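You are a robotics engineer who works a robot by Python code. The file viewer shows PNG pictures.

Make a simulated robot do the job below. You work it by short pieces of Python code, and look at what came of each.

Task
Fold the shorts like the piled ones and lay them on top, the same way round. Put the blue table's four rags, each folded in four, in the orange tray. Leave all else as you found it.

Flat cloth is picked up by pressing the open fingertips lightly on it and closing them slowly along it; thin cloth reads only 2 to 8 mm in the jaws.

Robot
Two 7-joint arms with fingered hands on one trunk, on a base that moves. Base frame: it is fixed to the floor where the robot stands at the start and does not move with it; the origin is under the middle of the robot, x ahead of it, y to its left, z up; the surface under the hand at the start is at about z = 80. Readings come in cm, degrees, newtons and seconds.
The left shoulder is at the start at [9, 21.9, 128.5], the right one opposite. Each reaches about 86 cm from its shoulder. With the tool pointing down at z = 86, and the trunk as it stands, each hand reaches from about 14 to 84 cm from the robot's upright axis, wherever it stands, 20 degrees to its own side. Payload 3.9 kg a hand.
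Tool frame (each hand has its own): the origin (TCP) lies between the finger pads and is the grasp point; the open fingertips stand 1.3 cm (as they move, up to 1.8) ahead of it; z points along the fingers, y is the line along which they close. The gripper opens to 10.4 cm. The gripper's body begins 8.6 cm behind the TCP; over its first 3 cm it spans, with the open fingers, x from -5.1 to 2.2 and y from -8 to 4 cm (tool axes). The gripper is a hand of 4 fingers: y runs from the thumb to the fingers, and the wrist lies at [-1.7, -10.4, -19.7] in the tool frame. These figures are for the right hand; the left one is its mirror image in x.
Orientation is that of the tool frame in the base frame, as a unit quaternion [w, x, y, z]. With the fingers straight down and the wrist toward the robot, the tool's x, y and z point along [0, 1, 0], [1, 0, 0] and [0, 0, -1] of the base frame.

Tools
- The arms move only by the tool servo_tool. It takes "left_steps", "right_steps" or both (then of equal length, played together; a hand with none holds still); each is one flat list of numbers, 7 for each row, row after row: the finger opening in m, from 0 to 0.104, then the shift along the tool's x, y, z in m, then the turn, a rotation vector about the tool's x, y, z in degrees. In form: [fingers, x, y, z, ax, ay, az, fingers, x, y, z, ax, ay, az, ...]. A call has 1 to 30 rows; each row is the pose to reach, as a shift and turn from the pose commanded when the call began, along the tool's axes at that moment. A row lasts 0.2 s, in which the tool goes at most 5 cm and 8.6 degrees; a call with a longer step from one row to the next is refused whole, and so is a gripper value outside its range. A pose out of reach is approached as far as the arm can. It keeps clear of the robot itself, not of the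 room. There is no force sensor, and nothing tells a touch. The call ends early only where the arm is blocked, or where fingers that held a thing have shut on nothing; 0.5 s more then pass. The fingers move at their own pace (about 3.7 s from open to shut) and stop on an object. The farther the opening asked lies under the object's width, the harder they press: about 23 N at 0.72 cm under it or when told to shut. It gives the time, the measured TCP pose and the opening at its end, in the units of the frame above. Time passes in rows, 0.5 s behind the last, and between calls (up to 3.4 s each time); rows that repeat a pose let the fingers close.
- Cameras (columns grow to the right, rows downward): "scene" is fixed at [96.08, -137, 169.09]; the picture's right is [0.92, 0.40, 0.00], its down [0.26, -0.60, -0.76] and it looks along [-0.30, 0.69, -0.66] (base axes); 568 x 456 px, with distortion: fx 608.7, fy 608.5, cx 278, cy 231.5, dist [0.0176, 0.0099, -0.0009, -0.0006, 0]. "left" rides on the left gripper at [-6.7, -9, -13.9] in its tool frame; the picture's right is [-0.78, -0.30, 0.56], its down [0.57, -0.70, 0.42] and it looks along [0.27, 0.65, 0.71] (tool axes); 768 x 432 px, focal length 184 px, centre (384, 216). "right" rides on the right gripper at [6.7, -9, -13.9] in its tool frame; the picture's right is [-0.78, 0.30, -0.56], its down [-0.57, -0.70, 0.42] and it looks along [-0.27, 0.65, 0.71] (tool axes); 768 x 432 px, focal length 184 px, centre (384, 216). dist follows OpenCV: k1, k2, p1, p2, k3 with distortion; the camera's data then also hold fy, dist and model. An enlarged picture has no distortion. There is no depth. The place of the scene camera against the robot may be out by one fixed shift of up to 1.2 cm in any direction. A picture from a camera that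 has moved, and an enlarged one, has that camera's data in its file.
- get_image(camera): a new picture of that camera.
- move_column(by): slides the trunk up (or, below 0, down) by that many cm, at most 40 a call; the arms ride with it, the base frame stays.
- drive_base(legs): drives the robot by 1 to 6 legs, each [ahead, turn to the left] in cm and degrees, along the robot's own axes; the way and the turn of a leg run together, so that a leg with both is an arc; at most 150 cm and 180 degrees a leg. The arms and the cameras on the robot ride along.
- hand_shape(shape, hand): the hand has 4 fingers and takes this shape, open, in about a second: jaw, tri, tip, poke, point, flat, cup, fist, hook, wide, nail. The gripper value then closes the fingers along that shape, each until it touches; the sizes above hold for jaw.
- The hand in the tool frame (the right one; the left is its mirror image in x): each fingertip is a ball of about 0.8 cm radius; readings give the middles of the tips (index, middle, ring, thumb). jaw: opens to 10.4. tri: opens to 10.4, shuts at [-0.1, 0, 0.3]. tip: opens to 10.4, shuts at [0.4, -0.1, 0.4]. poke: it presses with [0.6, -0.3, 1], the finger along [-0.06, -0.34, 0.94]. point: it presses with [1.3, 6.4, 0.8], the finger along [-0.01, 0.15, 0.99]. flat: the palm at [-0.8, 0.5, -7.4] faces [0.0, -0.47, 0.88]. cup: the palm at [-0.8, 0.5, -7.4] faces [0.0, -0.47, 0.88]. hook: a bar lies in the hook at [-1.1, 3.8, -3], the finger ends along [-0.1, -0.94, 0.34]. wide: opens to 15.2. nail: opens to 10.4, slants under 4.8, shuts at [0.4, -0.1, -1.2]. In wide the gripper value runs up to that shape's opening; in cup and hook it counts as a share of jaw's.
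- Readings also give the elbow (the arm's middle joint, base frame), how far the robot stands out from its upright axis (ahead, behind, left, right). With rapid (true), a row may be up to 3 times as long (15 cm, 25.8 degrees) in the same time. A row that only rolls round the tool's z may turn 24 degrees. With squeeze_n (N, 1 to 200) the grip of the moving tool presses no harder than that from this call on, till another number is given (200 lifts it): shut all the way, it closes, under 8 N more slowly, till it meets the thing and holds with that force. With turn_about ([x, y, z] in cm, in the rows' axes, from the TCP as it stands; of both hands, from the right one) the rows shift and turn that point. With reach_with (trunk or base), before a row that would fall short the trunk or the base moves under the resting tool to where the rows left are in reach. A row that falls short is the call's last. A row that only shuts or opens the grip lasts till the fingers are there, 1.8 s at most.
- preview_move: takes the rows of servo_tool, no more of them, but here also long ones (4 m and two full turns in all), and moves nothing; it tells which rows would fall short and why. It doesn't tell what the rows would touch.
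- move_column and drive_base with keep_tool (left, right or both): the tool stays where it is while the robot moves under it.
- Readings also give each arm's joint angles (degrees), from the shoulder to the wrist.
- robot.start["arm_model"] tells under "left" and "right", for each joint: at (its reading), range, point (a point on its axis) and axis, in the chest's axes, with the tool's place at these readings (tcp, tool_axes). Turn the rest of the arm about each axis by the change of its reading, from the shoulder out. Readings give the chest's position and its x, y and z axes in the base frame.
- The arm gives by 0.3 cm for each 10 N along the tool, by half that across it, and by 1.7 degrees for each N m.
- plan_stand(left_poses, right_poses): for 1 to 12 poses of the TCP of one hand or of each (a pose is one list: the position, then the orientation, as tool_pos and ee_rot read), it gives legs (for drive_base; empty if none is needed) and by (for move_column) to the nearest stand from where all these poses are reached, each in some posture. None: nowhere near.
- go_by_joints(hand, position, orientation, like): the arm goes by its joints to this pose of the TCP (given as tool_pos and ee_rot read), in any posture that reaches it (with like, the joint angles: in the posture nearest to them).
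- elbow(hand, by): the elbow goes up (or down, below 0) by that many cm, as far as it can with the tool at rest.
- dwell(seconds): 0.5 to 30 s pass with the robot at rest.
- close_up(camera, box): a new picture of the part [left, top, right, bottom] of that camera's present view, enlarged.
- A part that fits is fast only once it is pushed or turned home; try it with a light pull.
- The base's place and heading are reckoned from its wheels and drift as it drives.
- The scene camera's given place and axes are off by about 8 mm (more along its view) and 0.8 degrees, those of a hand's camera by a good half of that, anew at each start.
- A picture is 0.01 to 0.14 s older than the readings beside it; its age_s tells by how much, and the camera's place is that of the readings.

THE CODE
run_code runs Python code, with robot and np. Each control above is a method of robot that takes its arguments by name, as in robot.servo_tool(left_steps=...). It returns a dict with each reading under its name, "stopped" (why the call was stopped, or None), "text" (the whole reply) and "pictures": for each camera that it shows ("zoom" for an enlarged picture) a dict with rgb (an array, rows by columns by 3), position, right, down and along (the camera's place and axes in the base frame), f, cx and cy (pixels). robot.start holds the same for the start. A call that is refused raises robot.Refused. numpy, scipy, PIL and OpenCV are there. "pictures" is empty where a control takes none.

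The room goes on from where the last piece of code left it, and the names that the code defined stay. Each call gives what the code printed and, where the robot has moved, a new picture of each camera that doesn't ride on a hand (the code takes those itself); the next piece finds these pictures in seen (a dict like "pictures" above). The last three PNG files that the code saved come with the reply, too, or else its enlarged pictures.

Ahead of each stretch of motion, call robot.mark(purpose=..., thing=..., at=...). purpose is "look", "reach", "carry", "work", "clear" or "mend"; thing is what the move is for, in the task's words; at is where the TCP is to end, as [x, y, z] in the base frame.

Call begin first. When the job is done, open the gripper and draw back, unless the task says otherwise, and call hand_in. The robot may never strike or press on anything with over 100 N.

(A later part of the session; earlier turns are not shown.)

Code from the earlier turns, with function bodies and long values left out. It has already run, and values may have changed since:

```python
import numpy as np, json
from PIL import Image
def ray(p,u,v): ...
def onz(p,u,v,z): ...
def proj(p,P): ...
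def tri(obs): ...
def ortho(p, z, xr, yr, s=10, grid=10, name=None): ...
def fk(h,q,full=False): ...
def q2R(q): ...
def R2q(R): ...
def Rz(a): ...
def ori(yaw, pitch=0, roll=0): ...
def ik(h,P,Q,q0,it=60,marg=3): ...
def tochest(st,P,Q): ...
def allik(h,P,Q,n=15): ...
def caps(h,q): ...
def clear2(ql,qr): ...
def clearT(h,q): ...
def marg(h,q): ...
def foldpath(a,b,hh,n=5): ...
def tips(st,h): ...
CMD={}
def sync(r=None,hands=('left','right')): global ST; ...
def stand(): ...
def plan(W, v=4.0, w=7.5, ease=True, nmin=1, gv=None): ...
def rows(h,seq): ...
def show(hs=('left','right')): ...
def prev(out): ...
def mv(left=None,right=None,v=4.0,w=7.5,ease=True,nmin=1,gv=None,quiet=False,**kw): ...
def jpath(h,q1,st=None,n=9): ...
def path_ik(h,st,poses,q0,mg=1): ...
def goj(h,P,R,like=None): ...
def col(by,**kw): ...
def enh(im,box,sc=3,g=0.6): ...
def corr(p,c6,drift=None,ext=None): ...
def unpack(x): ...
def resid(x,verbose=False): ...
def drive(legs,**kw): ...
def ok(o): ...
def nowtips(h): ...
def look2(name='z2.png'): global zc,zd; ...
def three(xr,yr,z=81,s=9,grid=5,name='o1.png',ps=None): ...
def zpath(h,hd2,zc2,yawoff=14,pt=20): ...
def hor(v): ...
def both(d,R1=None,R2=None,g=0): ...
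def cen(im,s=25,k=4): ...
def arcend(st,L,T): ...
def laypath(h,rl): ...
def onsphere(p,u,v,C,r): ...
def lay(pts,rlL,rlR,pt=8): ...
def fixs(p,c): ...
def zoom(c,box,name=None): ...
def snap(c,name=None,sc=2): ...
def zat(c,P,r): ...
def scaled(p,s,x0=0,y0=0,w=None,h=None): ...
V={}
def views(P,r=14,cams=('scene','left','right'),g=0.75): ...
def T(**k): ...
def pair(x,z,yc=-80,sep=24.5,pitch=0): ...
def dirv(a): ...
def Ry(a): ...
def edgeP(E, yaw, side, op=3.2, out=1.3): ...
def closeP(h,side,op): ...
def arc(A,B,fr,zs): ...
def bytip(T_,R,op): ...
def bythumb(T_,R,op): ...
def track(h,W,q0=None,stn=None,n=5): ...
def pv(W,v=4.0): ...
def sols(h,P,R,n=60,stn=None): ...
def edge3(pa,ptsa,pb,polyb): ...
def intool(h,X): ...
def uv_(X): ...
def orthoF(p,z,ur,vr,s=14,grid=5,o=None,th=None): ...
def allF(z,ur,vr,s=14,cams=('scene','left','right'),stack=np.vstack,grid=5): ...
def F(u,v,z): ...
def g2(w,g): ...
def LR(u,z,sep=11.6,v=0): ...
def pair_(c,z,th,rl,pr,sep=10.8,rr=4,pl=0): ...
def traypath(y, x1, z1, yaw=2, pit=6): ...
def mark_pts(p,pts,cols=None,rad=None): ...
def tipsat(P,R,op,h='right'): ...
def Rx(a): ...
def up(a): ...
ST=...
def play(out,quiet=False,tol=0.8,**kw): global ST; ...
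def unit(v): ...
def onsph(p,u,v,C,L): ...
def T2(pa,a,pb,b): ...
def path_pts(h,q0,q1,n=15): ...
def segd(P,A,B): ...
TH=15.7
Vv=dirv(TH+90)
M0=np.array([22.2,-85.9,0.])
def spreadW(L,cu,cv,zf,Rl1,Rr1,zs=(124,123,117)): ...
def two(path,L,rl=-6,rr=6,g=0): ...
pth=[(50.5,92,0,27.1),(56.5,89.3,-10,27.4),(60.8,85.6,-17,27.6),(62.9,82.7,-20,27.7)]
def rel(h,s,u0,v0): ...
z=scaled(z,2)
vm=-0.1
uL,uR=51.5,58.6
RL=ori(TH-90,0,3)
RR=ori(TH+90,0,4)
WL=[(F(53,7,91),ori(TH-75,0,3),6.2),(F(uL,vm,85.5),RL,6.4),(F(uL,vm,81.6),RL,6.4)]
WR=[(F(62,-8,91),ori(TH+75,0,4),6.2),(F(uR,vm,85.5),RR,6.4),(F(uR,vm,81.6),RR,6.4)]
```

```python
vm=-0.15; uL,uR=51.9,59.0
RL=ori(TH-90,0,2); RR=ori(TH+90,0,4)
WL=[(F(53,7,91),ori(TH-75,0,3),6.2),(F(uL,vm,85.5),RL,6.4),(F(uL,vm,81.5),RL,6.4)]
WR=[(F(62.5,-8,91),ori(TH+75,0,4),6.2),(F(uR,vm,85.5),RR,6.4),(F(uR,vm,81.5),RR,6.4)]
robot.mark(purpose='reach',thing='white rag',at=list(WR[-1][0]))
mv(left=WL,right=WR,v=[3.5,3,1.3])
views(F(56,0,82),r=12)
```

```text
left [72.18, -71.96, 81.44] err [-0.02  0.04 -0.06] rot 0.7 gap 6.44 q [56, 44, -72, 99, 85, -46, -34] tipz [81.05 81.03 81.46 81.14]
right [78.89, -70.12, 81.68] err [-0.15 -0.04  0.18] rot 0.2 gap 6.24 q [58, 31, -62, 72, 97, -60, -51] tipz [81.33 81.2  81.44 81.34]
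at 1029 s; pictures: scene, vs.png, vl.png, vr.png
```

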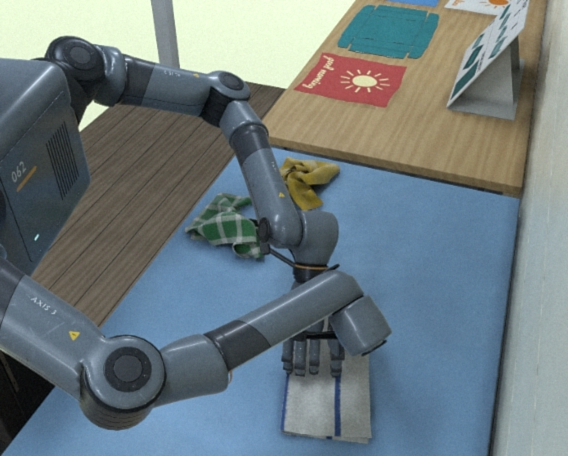

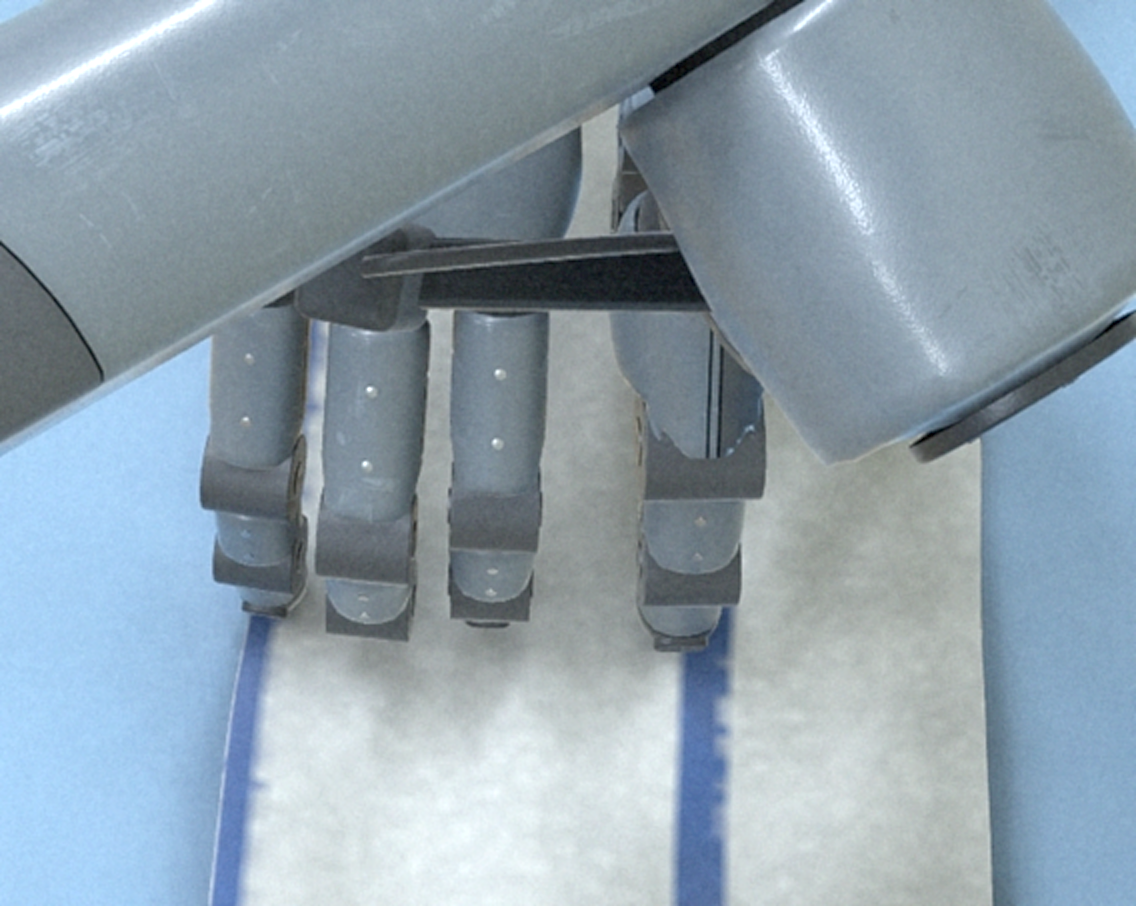

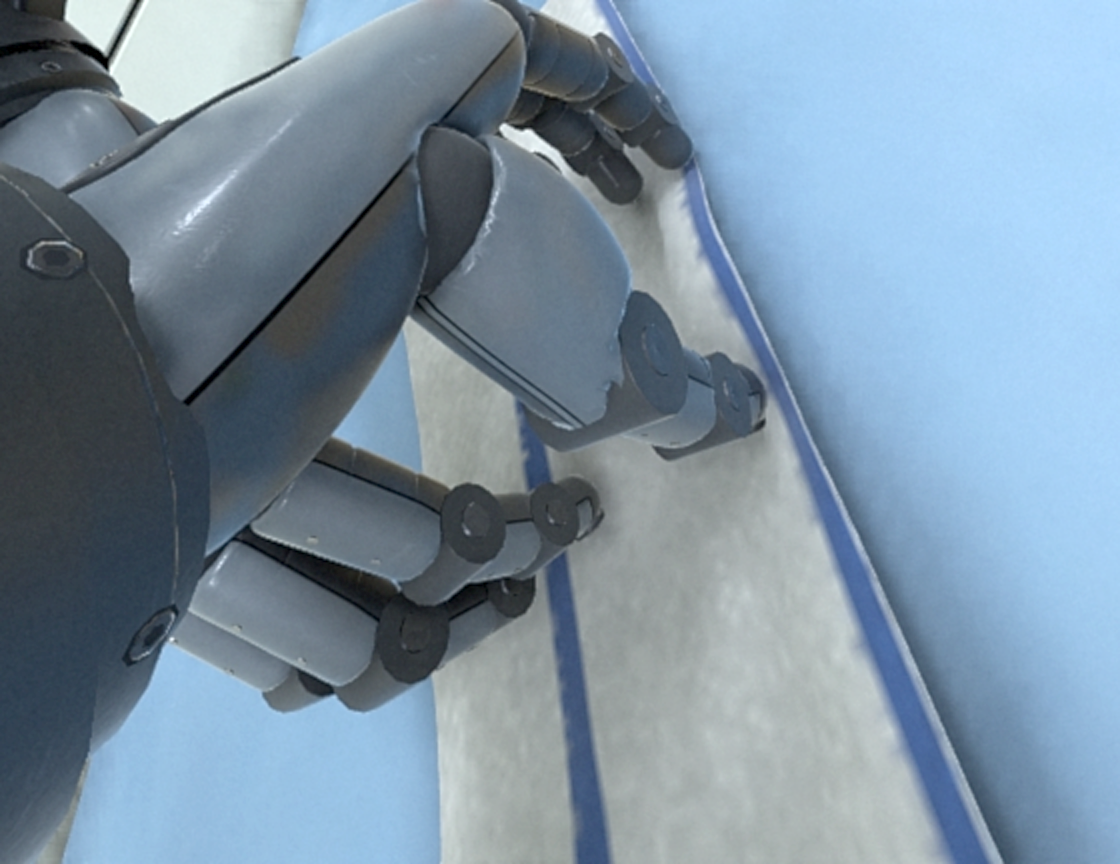

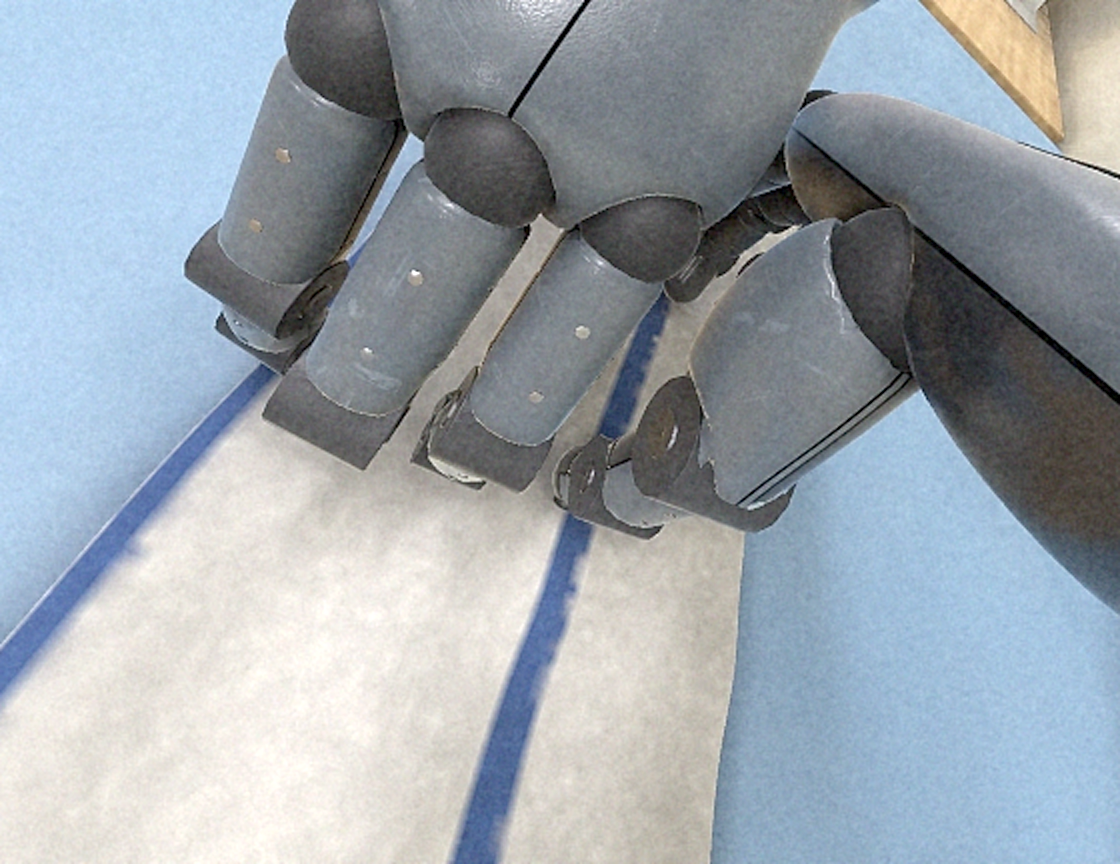

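```python
robot.mark(purpose='work',thing='white rag',at=list(F(uR,vm,81.5)))
mv(left=[(F(uL,vm,81.2),RL,6.4)],right=[(F(uR,vm,81.45),RR,6.4)],v=0.3,ease=False)
ez={h:ST[h+'_tool_pos'][2]-CMD[h][0][2] for h in ('left','right')}
if ez['left']>0.08:
    mv(left=[(None,None,3.2)],right=[(None,None,3.2)],gv=0.35,ease=False)
views(F(56,0,82),r=18)
```

```text
left [72.18, -71.99, 81.36] err [-0.02  0.01  0.16] rot 0.5 gap 6.44 q [55, 44, -72, 99, 85, -46, -34] tipz [80.99 81.1  81.4  81.04]
right [78.89, -70.08, 81.66] err [-0.15 -0.    0.21] rot 0.3 gap 6.24 q [58, 31, -62, 72, 97, -60, -51] tipz [81.31 81.19 81.43 81.32]
left [72.15, -72.0, 81.36] err [-0.05  0.    0.16] rot 0.6 gap 2.72 q [55, 44, -72, 99, 85, -46, -34] tipz [80.87 80.93 81.38 81.05]
right [78.9, -70.1, 81.62] err [-0.14 -0.02  0.17] rot 0.2 gap 2.8 q [58, 31, -62, 72, 97, -60, -51] tipz [81.36 81.26 81.44 81.46]
at 1035 s; pictures: scene, vs.png, vl.png, vr.png
```

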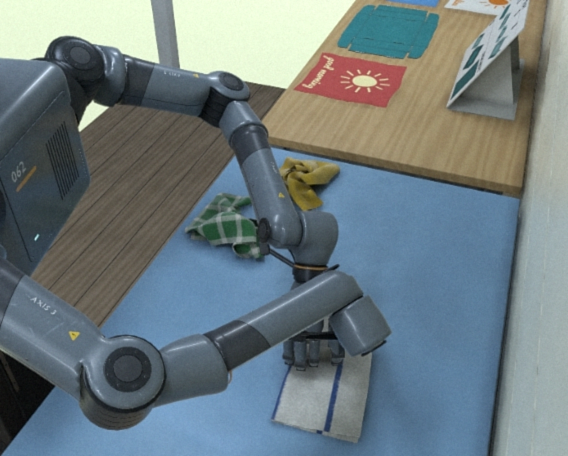

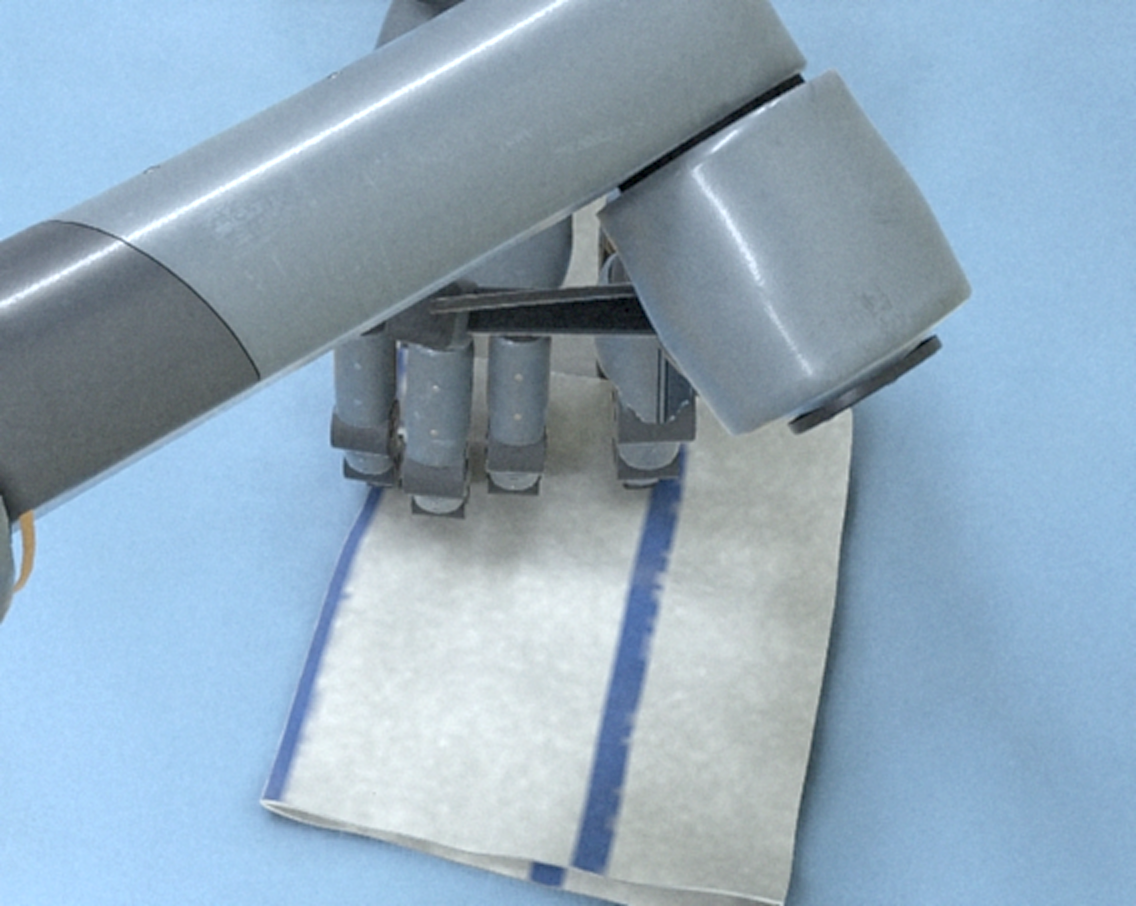

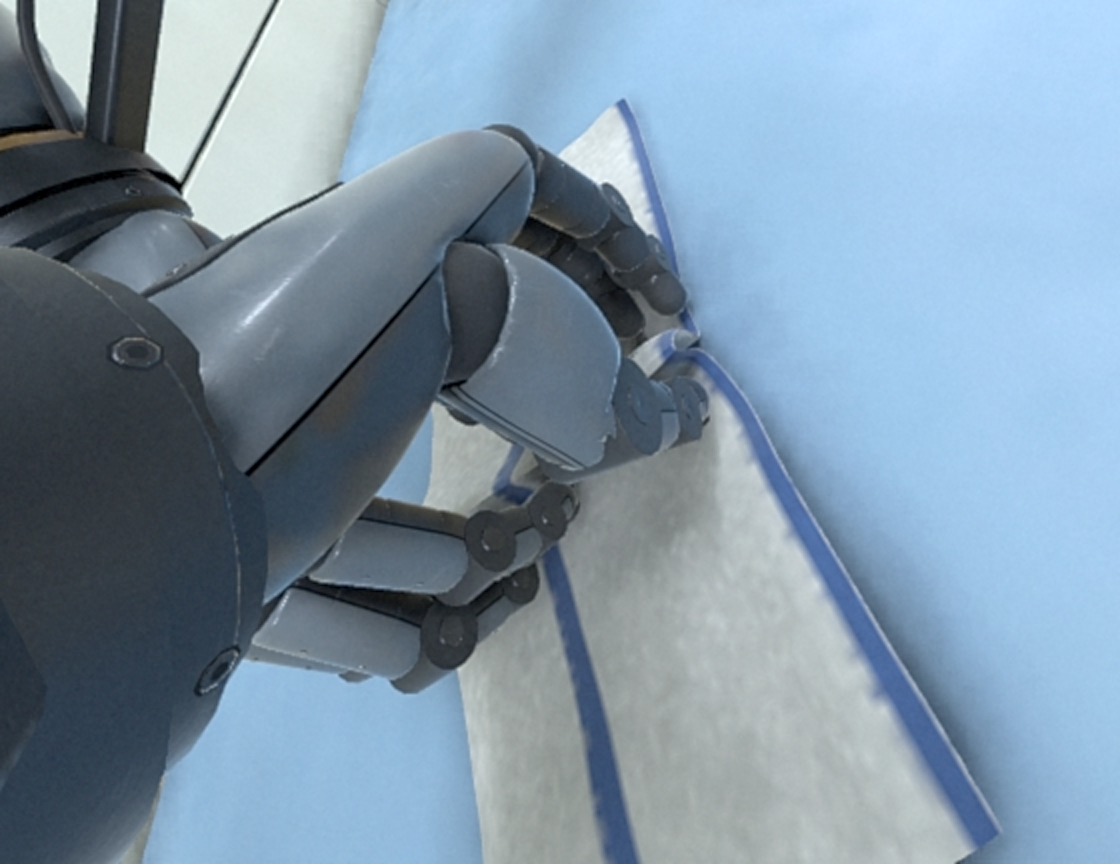

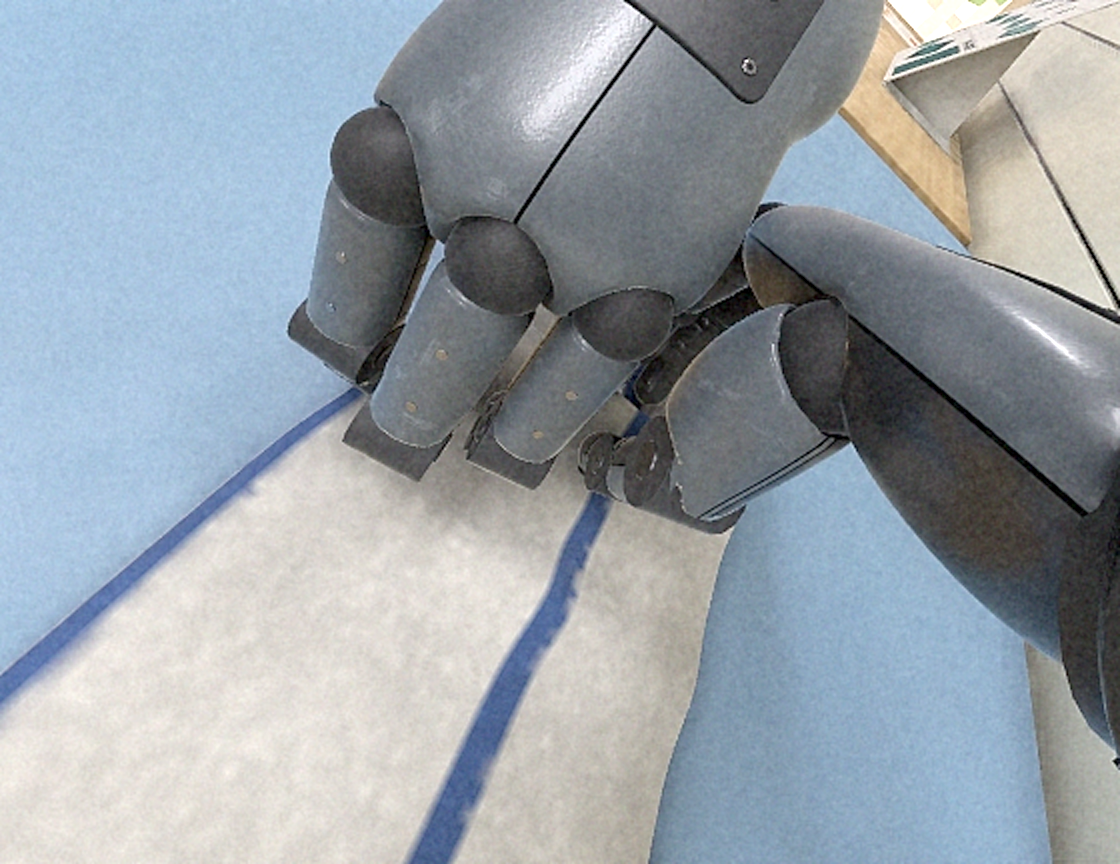

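```python
mv(left=[(None,None,0),(None,None,0)],right=[(None,None,0),(None,None,0)],gv=0.35,ease=False)
allF(80.7,(42,70),(-20,20),s=14,grid=2)
views(F(56,0,82),r=14,cams=('scene','left'))
```

```text
left [72.15, -71.94, 81.32] err [-0.05  0.06  0.12] rot 0.6 gap 0.96 q [55, 44, -72, 99, 85, -46, -34] tipz [80.97 81.04 81.35 81.26]
right [78.9, -70.15, 81.6] err [-0.14 -0.07  0.15] rot 0.2 gap 0.88 q [58, 31, -62, 72, 97, -60, -50] tipz [81.41 81.17 81.41 81.65]
at 1038 s; pictures: scene, o1.png, vs.png, vl.png
```

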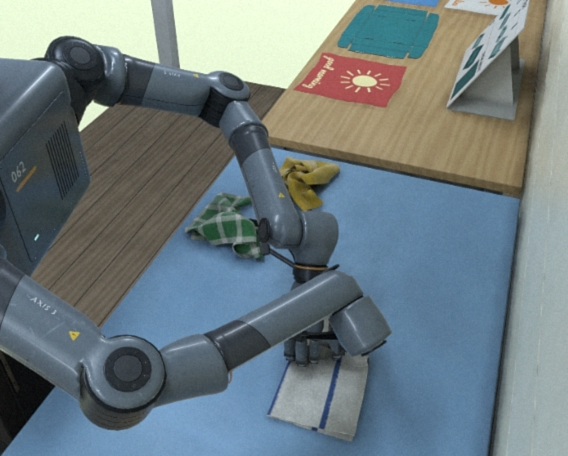

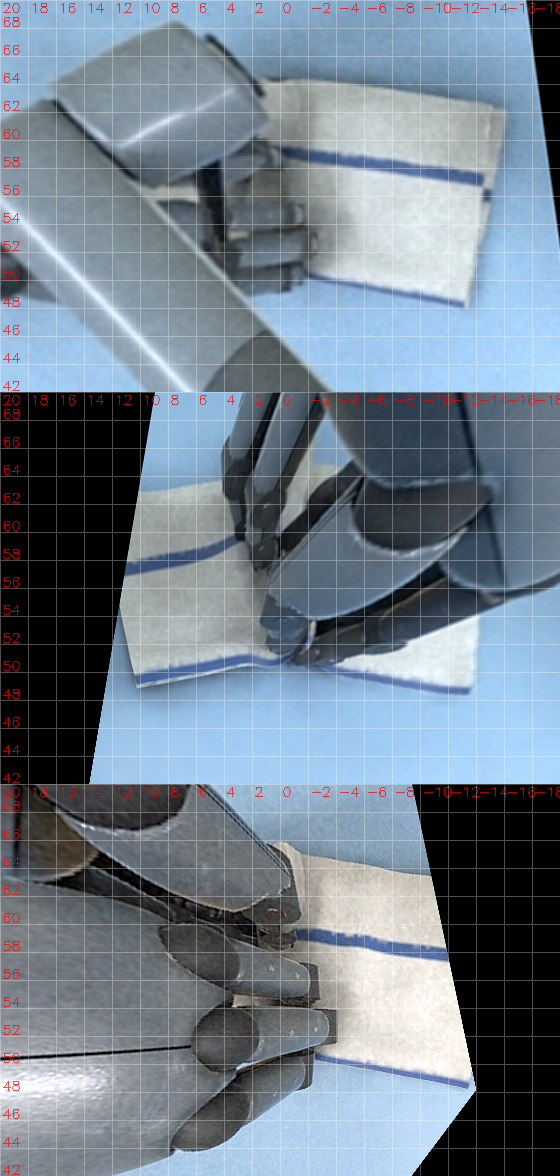

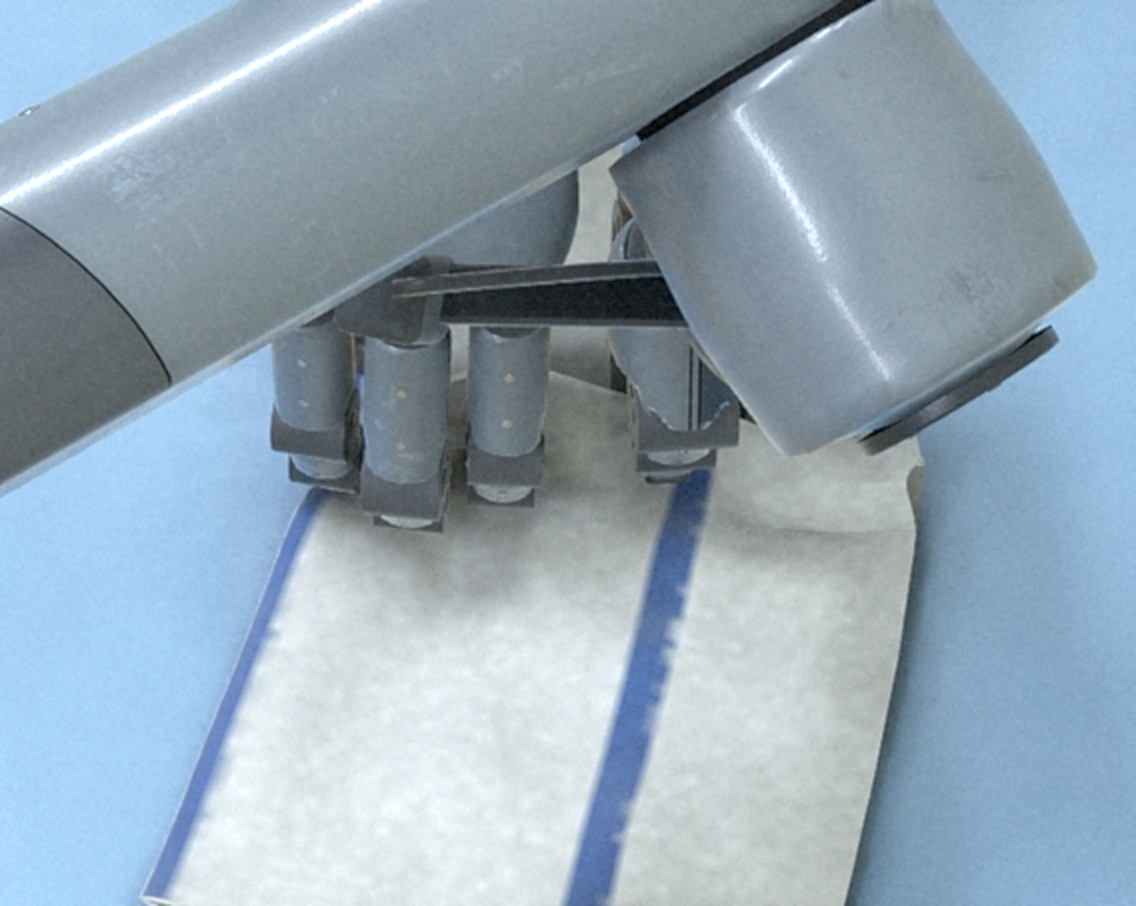

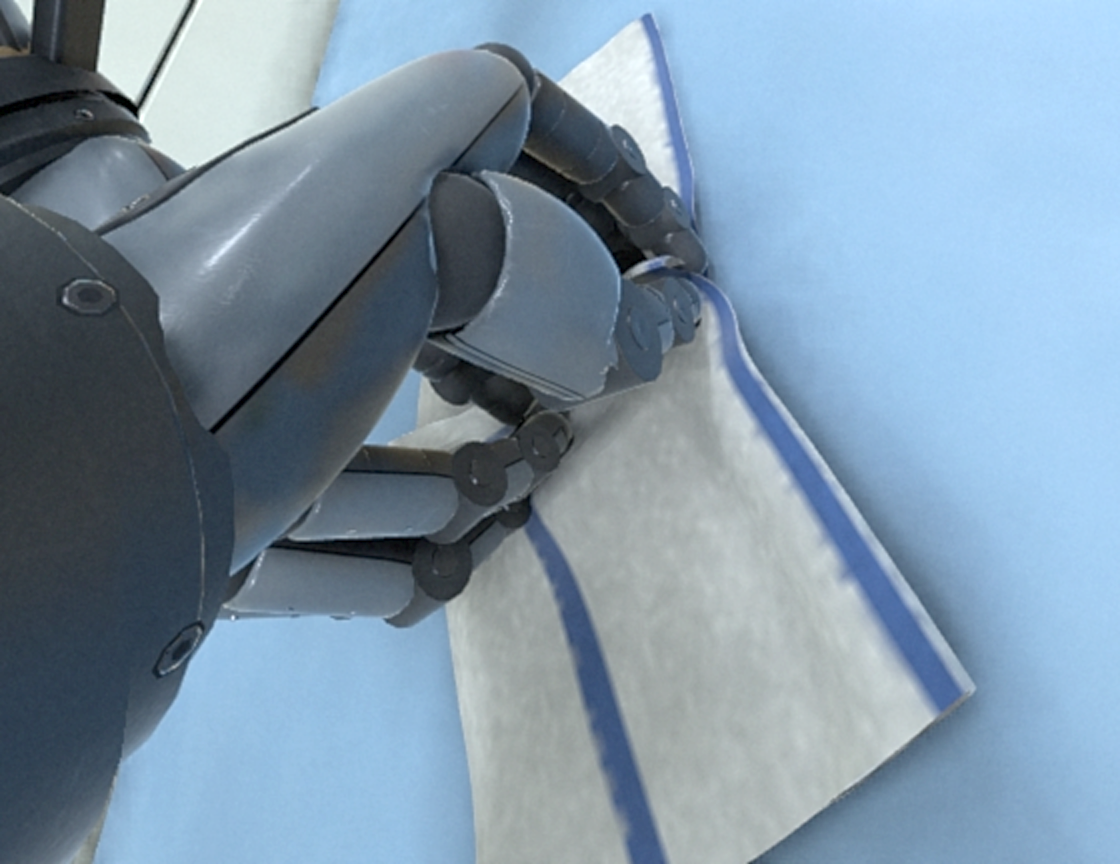

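```python
robot.mark(purpose='work',thing='white rag',at=list(F(uR,vm,98)))
mv(left=[(F(uL,vm,85),RL,0),(F(uL,vm,97.5),RL,0)],right=[(F(uR,vm,85.25),RR,0),(F(uR,vm,97.7),RR,0)],v=[1.2,2])
views(F(56,0,90),r=14)
```

```text
left [72.25, -71.94, 97.44] err [ 0.05  0.06 -0.06] rot 0.7 gap 0.88 q [66, 53, -62, 110, 95, -58, -25] tipz [97.09 97.15 97.41 97.41]
right [78.9, -70.15, 97.72] err [-0.14 -0.07  0.02] rot 0.3 gap 0.64 q [68, 41, -57, 86, 102, -70, -38] tipz [97.36 97.38 97.45 97.77]
at 1042 s; pictures: scene, vs.png, vl.png, vr.png
```

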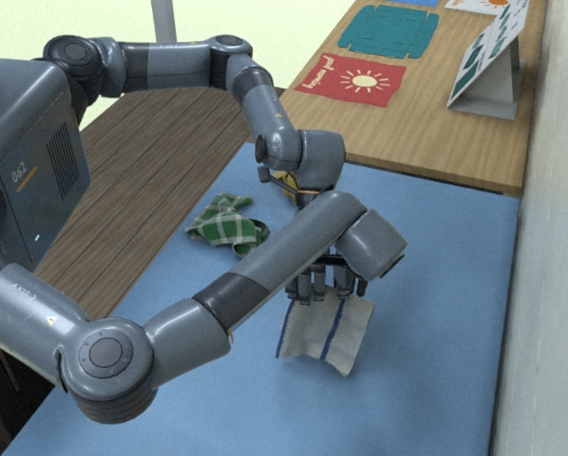

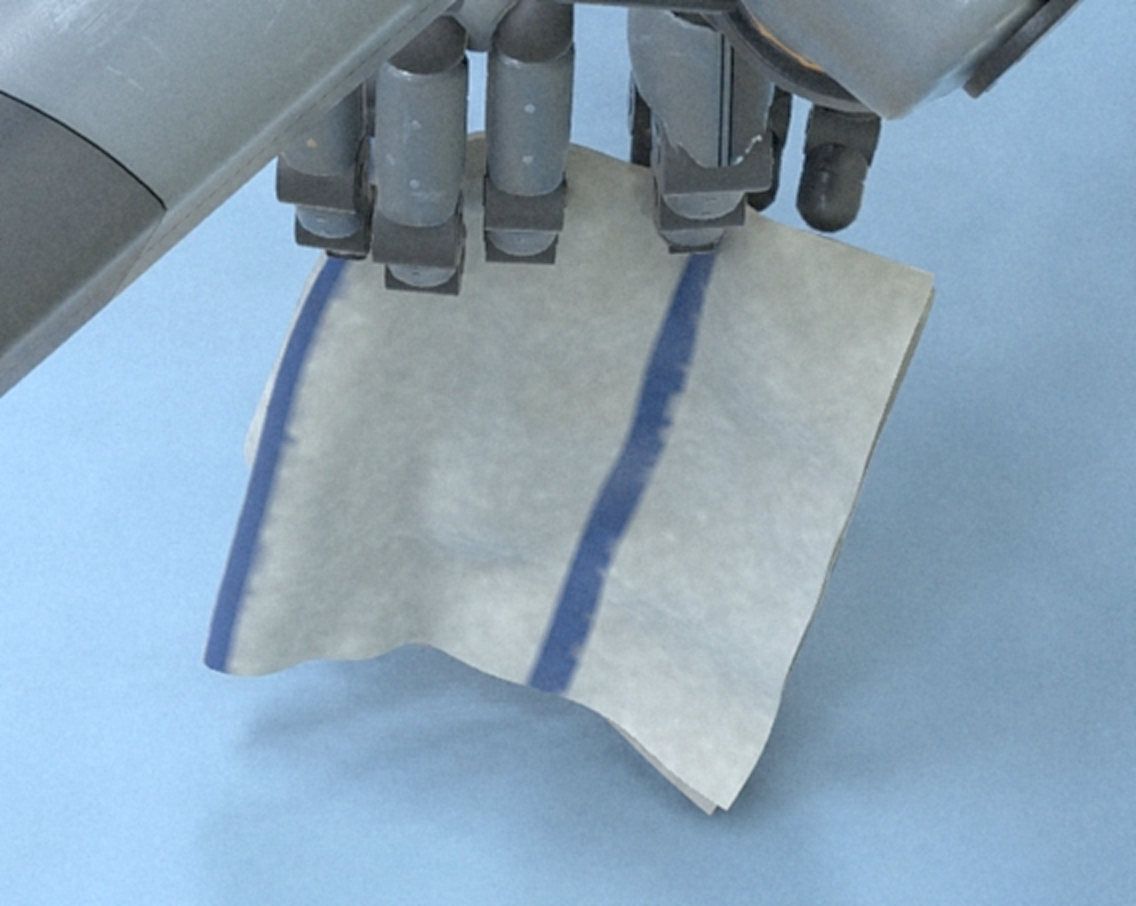

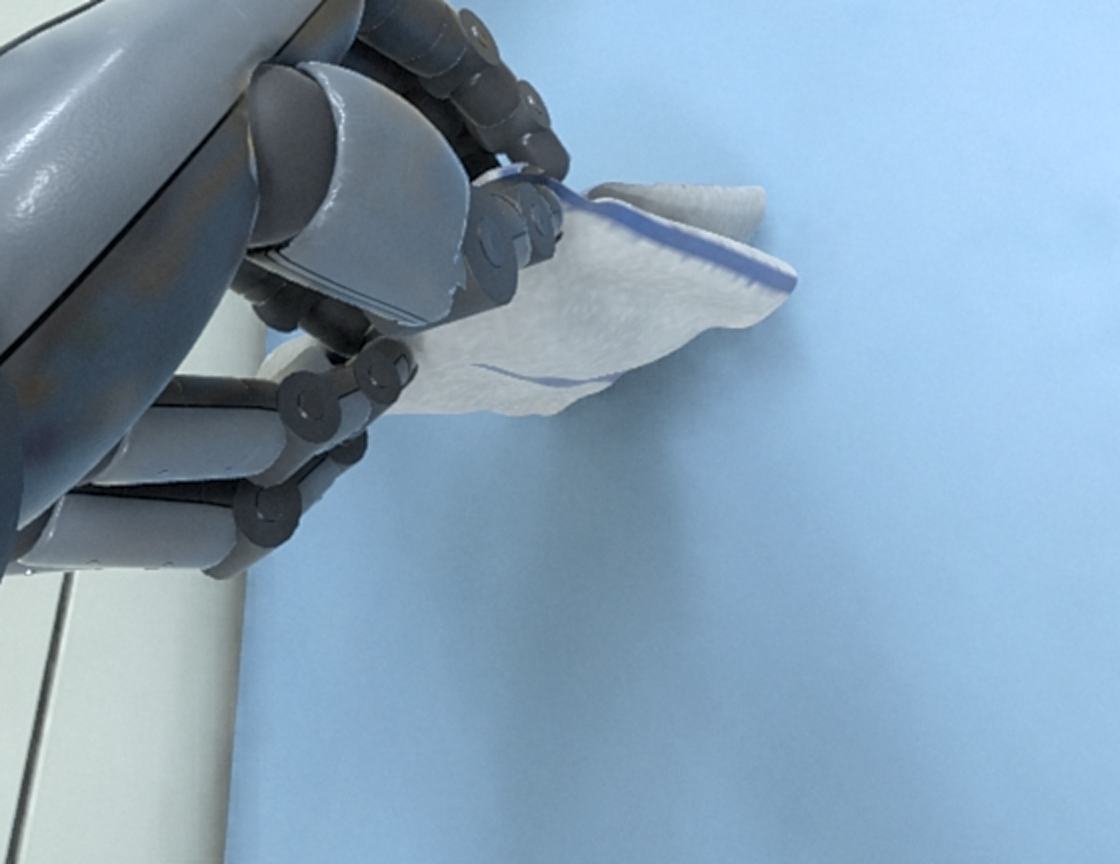

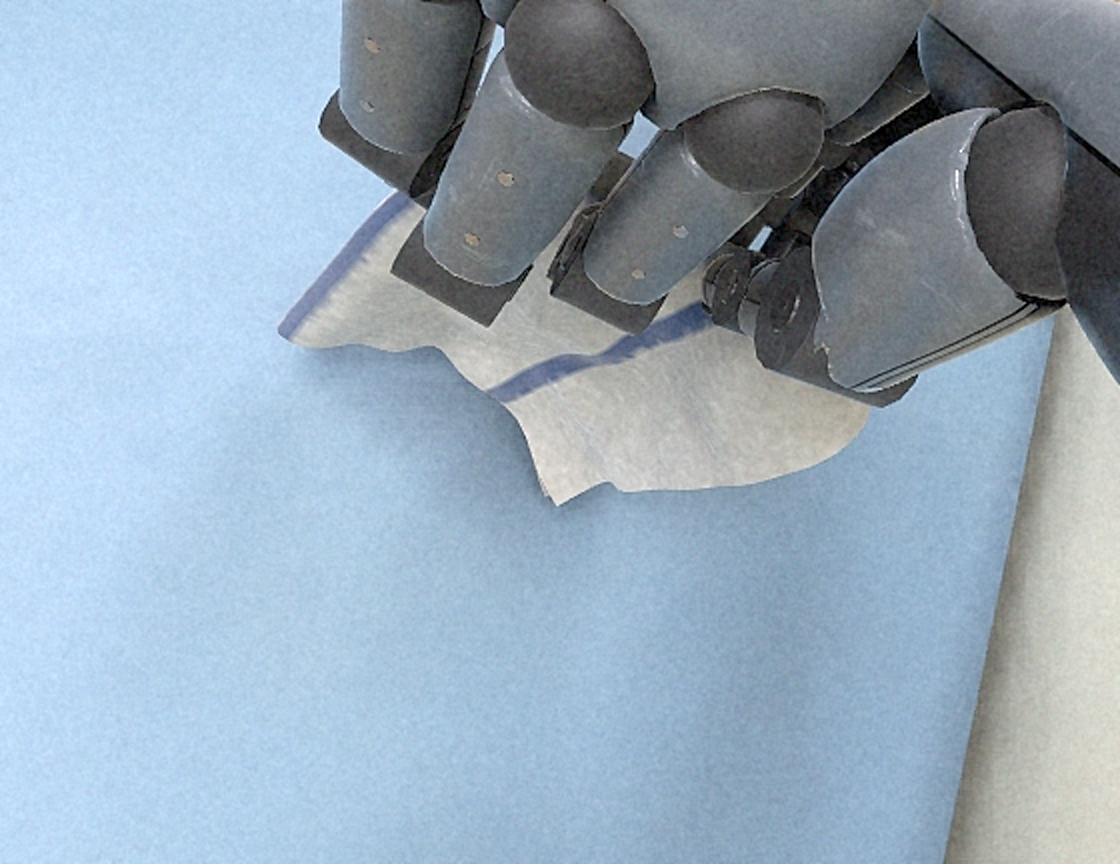

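```python
a=T(s=(207,664),r=(280,332),l=(765,187)); b=T(s=(246,462),l=(797,276)); c=T(s=(727,809),r=(558,506)); d=T(s=(713,813),r=(551,502))
for X in (a,b,c,d): print(uv_(X))
for pt in [(797,276),(752,326),(705,331),(612,378),(553,414),(500,413)]:
    o_,d_=ray(V['l'],*pt); print(pt,[uv_(o_+d_*(z-o_[2])/d_[2]).tolist() for z in (88,86,84)])
```

```text
[ 69.4 -76.   83.4] [0.11 0.24 0.17]
[ 68.5 -71.6  85.8] [0.01 0.01]
[ 81.9 -73.2  81.2] [0.17 0.17]
[ 81.6 -73.2  80.9] [0.19 0.19]
[48.2 -3.2 83.4]
[48.5  1.2 85.8]
[60.9 -3.9 81.2]
[60.6 -3.9 80.9]
(797, 276) [[48.2, 1.8, 88.0], [48.4, 1.3, 86.0], [48.7, 0.7, 84.0]]
(752, 326) [[50.3, 2.5, 88.0], [50.8, 2.0, 86.0], [51.2, 1.5, 84.0]]
(705, 331) [[51.8, 1.9, 88.0], [52.4, 1.4, 86.0], [53.0, 0.8, 84.0]]
(612, 378) [[55.8, 1.8, 88.0], [56.7, 1.2, 86.0], [57.6, 0.6, 84.0]]
(553, 414) [[58.6, 1.9, 88.0], [59.7, 1.3, 86.0], [60.9, 0.7, 84.0]]
(500, 413) [[60.8, 0.9, 88.0], [62.2, 0.2, 86.0], [63.6, -0.5, 84.0]]
at 1042 s; pictures: none, as the robot has not moved
```

```python
def onv(p,u,v,vv):
    o_,d_=ray(p,u,v); t=(vv-(o_-M0)@Vv)/(d_@Vv); return uv_(o_+d_*t)
for pt in [(480,130),(570,143),(650,168),(750,208),(830,238),(933,273),(936,290)]: print(pt,onv(V['s'],*pt,-0.2))
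print([uv_(t) for t in tips(ST,'right')],[uv_(t) for t in tips(ST,'left')])
track('right',[((74,-110,104),ori(50,0,0)),((85,-140,104),ori(0,15,0)),((100.5,-143,100),ori(-3,35,0)),((100.5,-143,97),ori(-3,35,0)),((95,-143,95),ori(0,25,0)),((89,-143,89),ori(0,5,0)),((85.5,-143,84.4),ori(0,-8,0))])
```

```text
(480, 130) [53.8 -0.2 99.5]
(570, 143) [55.8 -0.2 99.3]
(650, 168) [57.6 -0.2 98.8]
(750, 208) [59.9 -0.2 97.8]
(830, 238) [61.7 -0.2 97.1]
(933, 273) [64.1 -0.2 96.3]
(936, 290) [64.2 -0.2 95.8]
[array([58. ,  0.8, 97.4]), array([59.9,  0.8, 97.4]), array([61.8,  0.4, 97.5]), array([58.7, -0.7, 97.8])] [array([51.2, -1.3, 97.1]), array([53. , -1.4, 97.1]), array([55. , -1. , 97.4]), array([51.9,  0.1, 97.4])]
right [  74. -110.  104.] [ 44 131 -53 132 134 -34 -28] 0.0
right [  85. -140.  104.] [ 65 125 -91  99 119 -16  -8] 0.0
right [ 100. -143.  100.] [ 19  88 -29  60 127  -9 -34] 0.0
right [ 100. -143.   97.] [ 11  74  -7  59  97 -14 -24] 0.0
right [  95. -143.   95.] [ -2  75   4  68  90 -25 -17] 0.0
right [  89. -143.   89.] [ -3  75   2  68  83 -42 -10] 0.0
right [  86. -143.   84.] [  3  72  -3  63  79 -53 -11] 0.0
at 1042 s; pictures: none, as the robot has not moved
```

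```python
RR2=ori(TH+90,0,12)
robot.mark(purpose='work',thing='white rag',at=list(F(57.8,-0.3,96)))
mv(right=[(F(59,-0.3,97.4),RR,1.8),(F(57.8,-0.35,96.0),RR2,1.8)],v=0.9,gv=0.6,ease=False)
views(F(56,0,90),r=14)
```

```text
right [77.85, -70.64, 96.04] err [-0.09 -0.04  0.04] rot 0.3 gap 1.84 q [68, 38, -56, 79, 107, -74, -39] tipz [95.79 95.45 95.36 95.76]
at 1044 s; pictures: scene, vs.png, vl.png, vr.png
```

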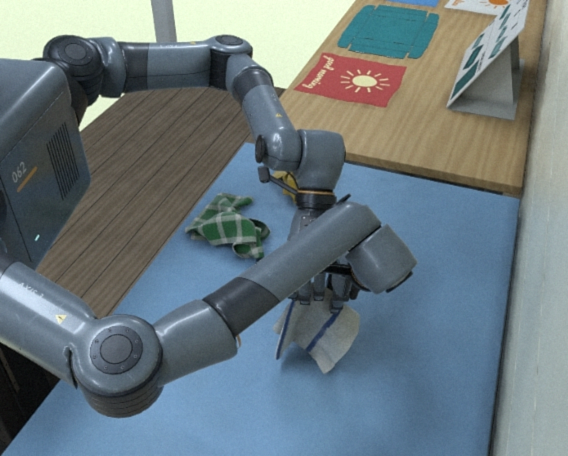

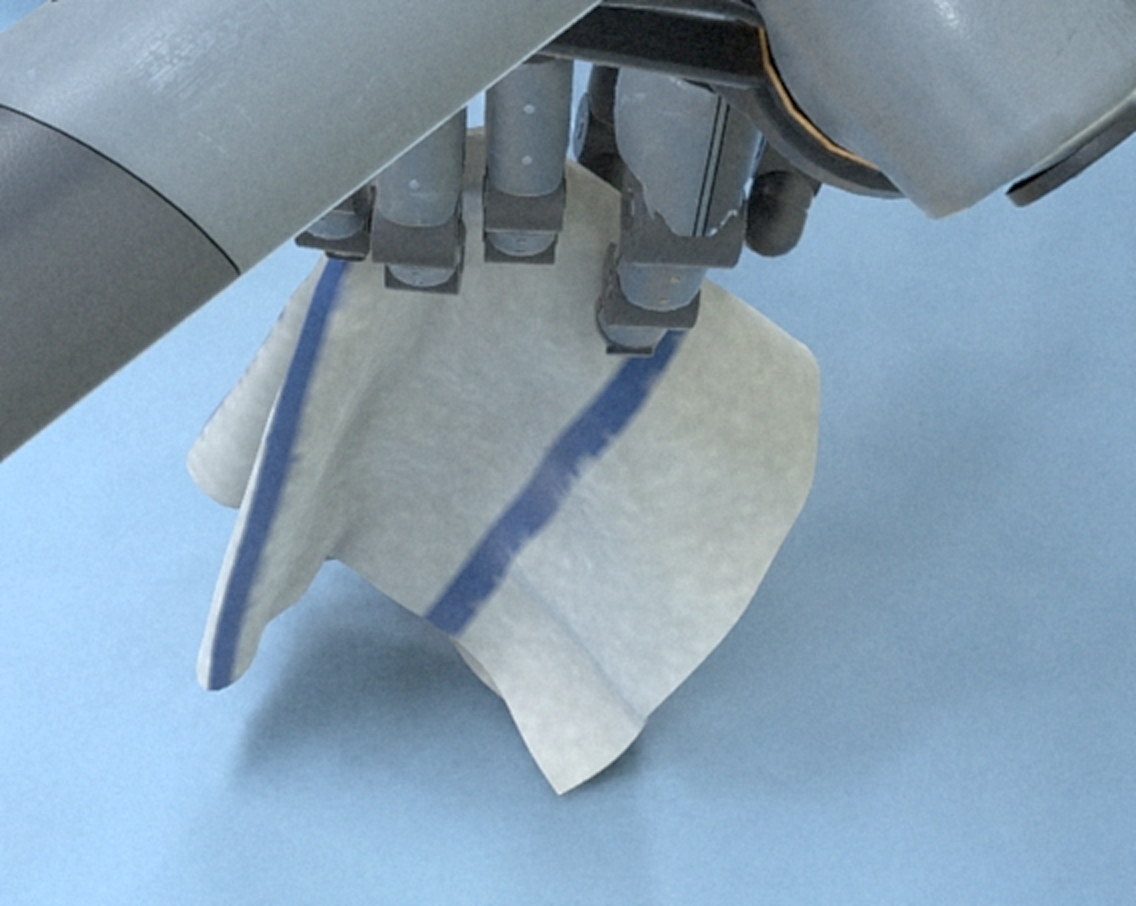

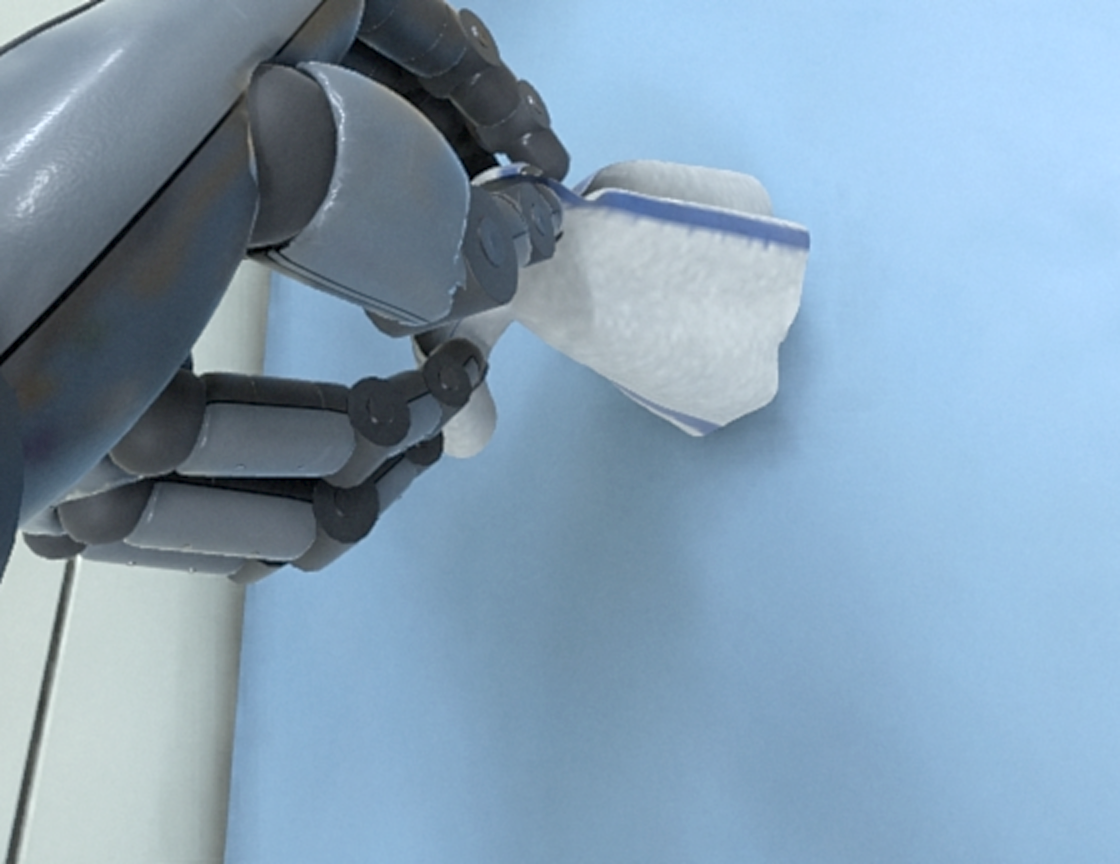

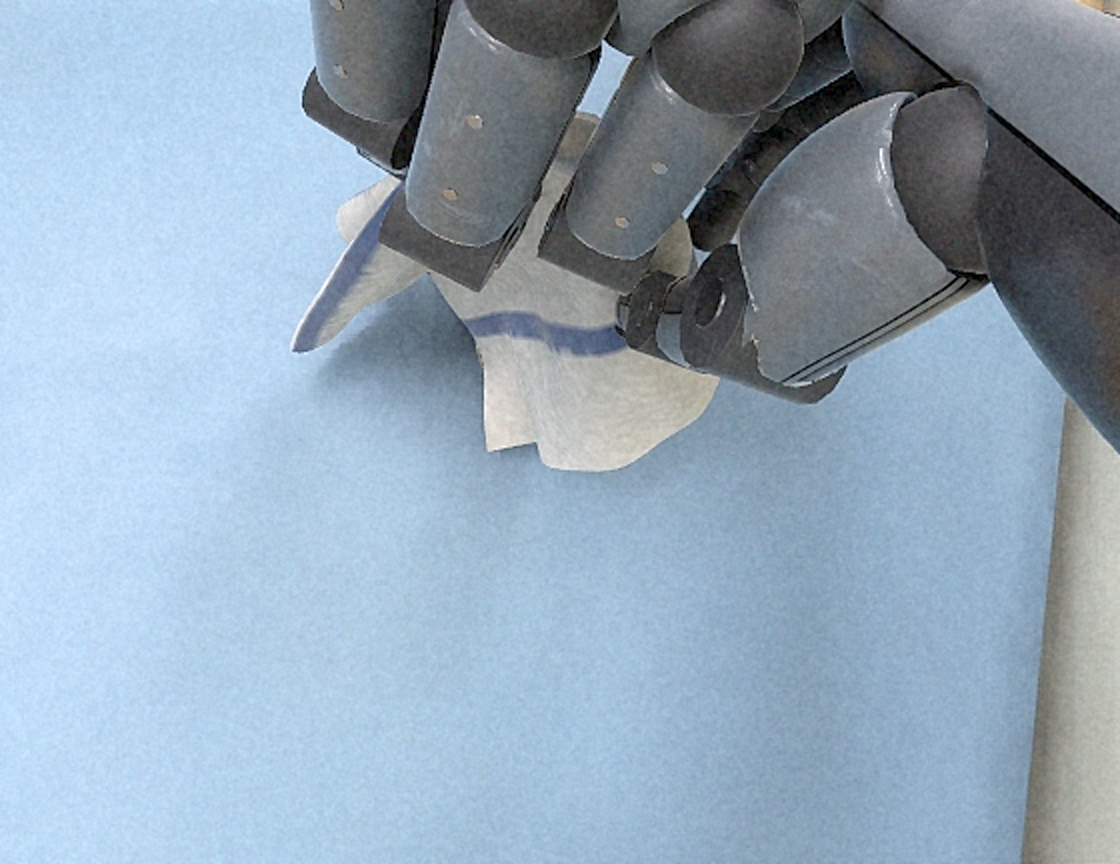

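```python
e=T(s=(815,360),l=(450,456)); print(uv_(e))
for pt in [(570,160),(618,190),(710,282),(760,315),(808,347)]: print(pt,[onv(V['s'],*pt,vv).tolist() for vv in (-0.5,0.5,1.5)])
print([uv_(t) for t in tips(ST,'right')])
for X,e in edge3(V['s'],[(575,165),(615,188),(712,283),(760,315),(805,345)],V['l'],[(480,180),(440,300),(415,345),(425,370),(440,430),(448,455)]): print(uv_(X),round(e,2))
z1=zat('left',F(58,0,95),5); z2=zat('right',F(58,0,95),5); z3=zat('scene',F(58,0,95),7)
Image.fromarray(np.vstack([z1['rgb'],z2['rgb']])).save('a.png'); Image.fromarray(scaled(z3,2)['rgb']).save('b.png')
```

```text
[ 81.1 -67.1  90.5] [0.09 0.09]
[61.8  2.1 90.5]
(570, 160) [[55.9, -0.5, 99.1], [55.8, 0.5, 98.1], [55.8, 1.5, 97.1]]
(618, 190) [[57.0, -0.5, 98.3], [57.0, 0.5, 97.3], [57.0, 1.5, 96.2]]
(710, 282) [[59.2, -0.5, 95.6], [59.2, 0.5, 94.6], [59.2, 1.5, 93.5]]
(760, 315) [[60.4, -0.5, 94.7], [60.4, 0.5, 93.7], [60.5, 1.5, 92.6]]
(808, 347) [[61.5, -0.5, 93.8], [61.6, 0.5, 92.7], [61.6, 1.5, 91.7]]
[array([56.8,  1.3, 95.8]), array([58.8,  1.3, 95.4]), array([60.7,  1.4, 95.4]), array([57.7, -2.2, 95.8])]
[56.   1.  97.5] 0.0
[56.9  1.  96.9] 0.01
[59.3  1.2 93.8] 0.0
[60.5  1.8 92.2] 0.0
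[61.6  2.2 90.9] 0.08
at 1044 s; pictures: a.png, b.png
```

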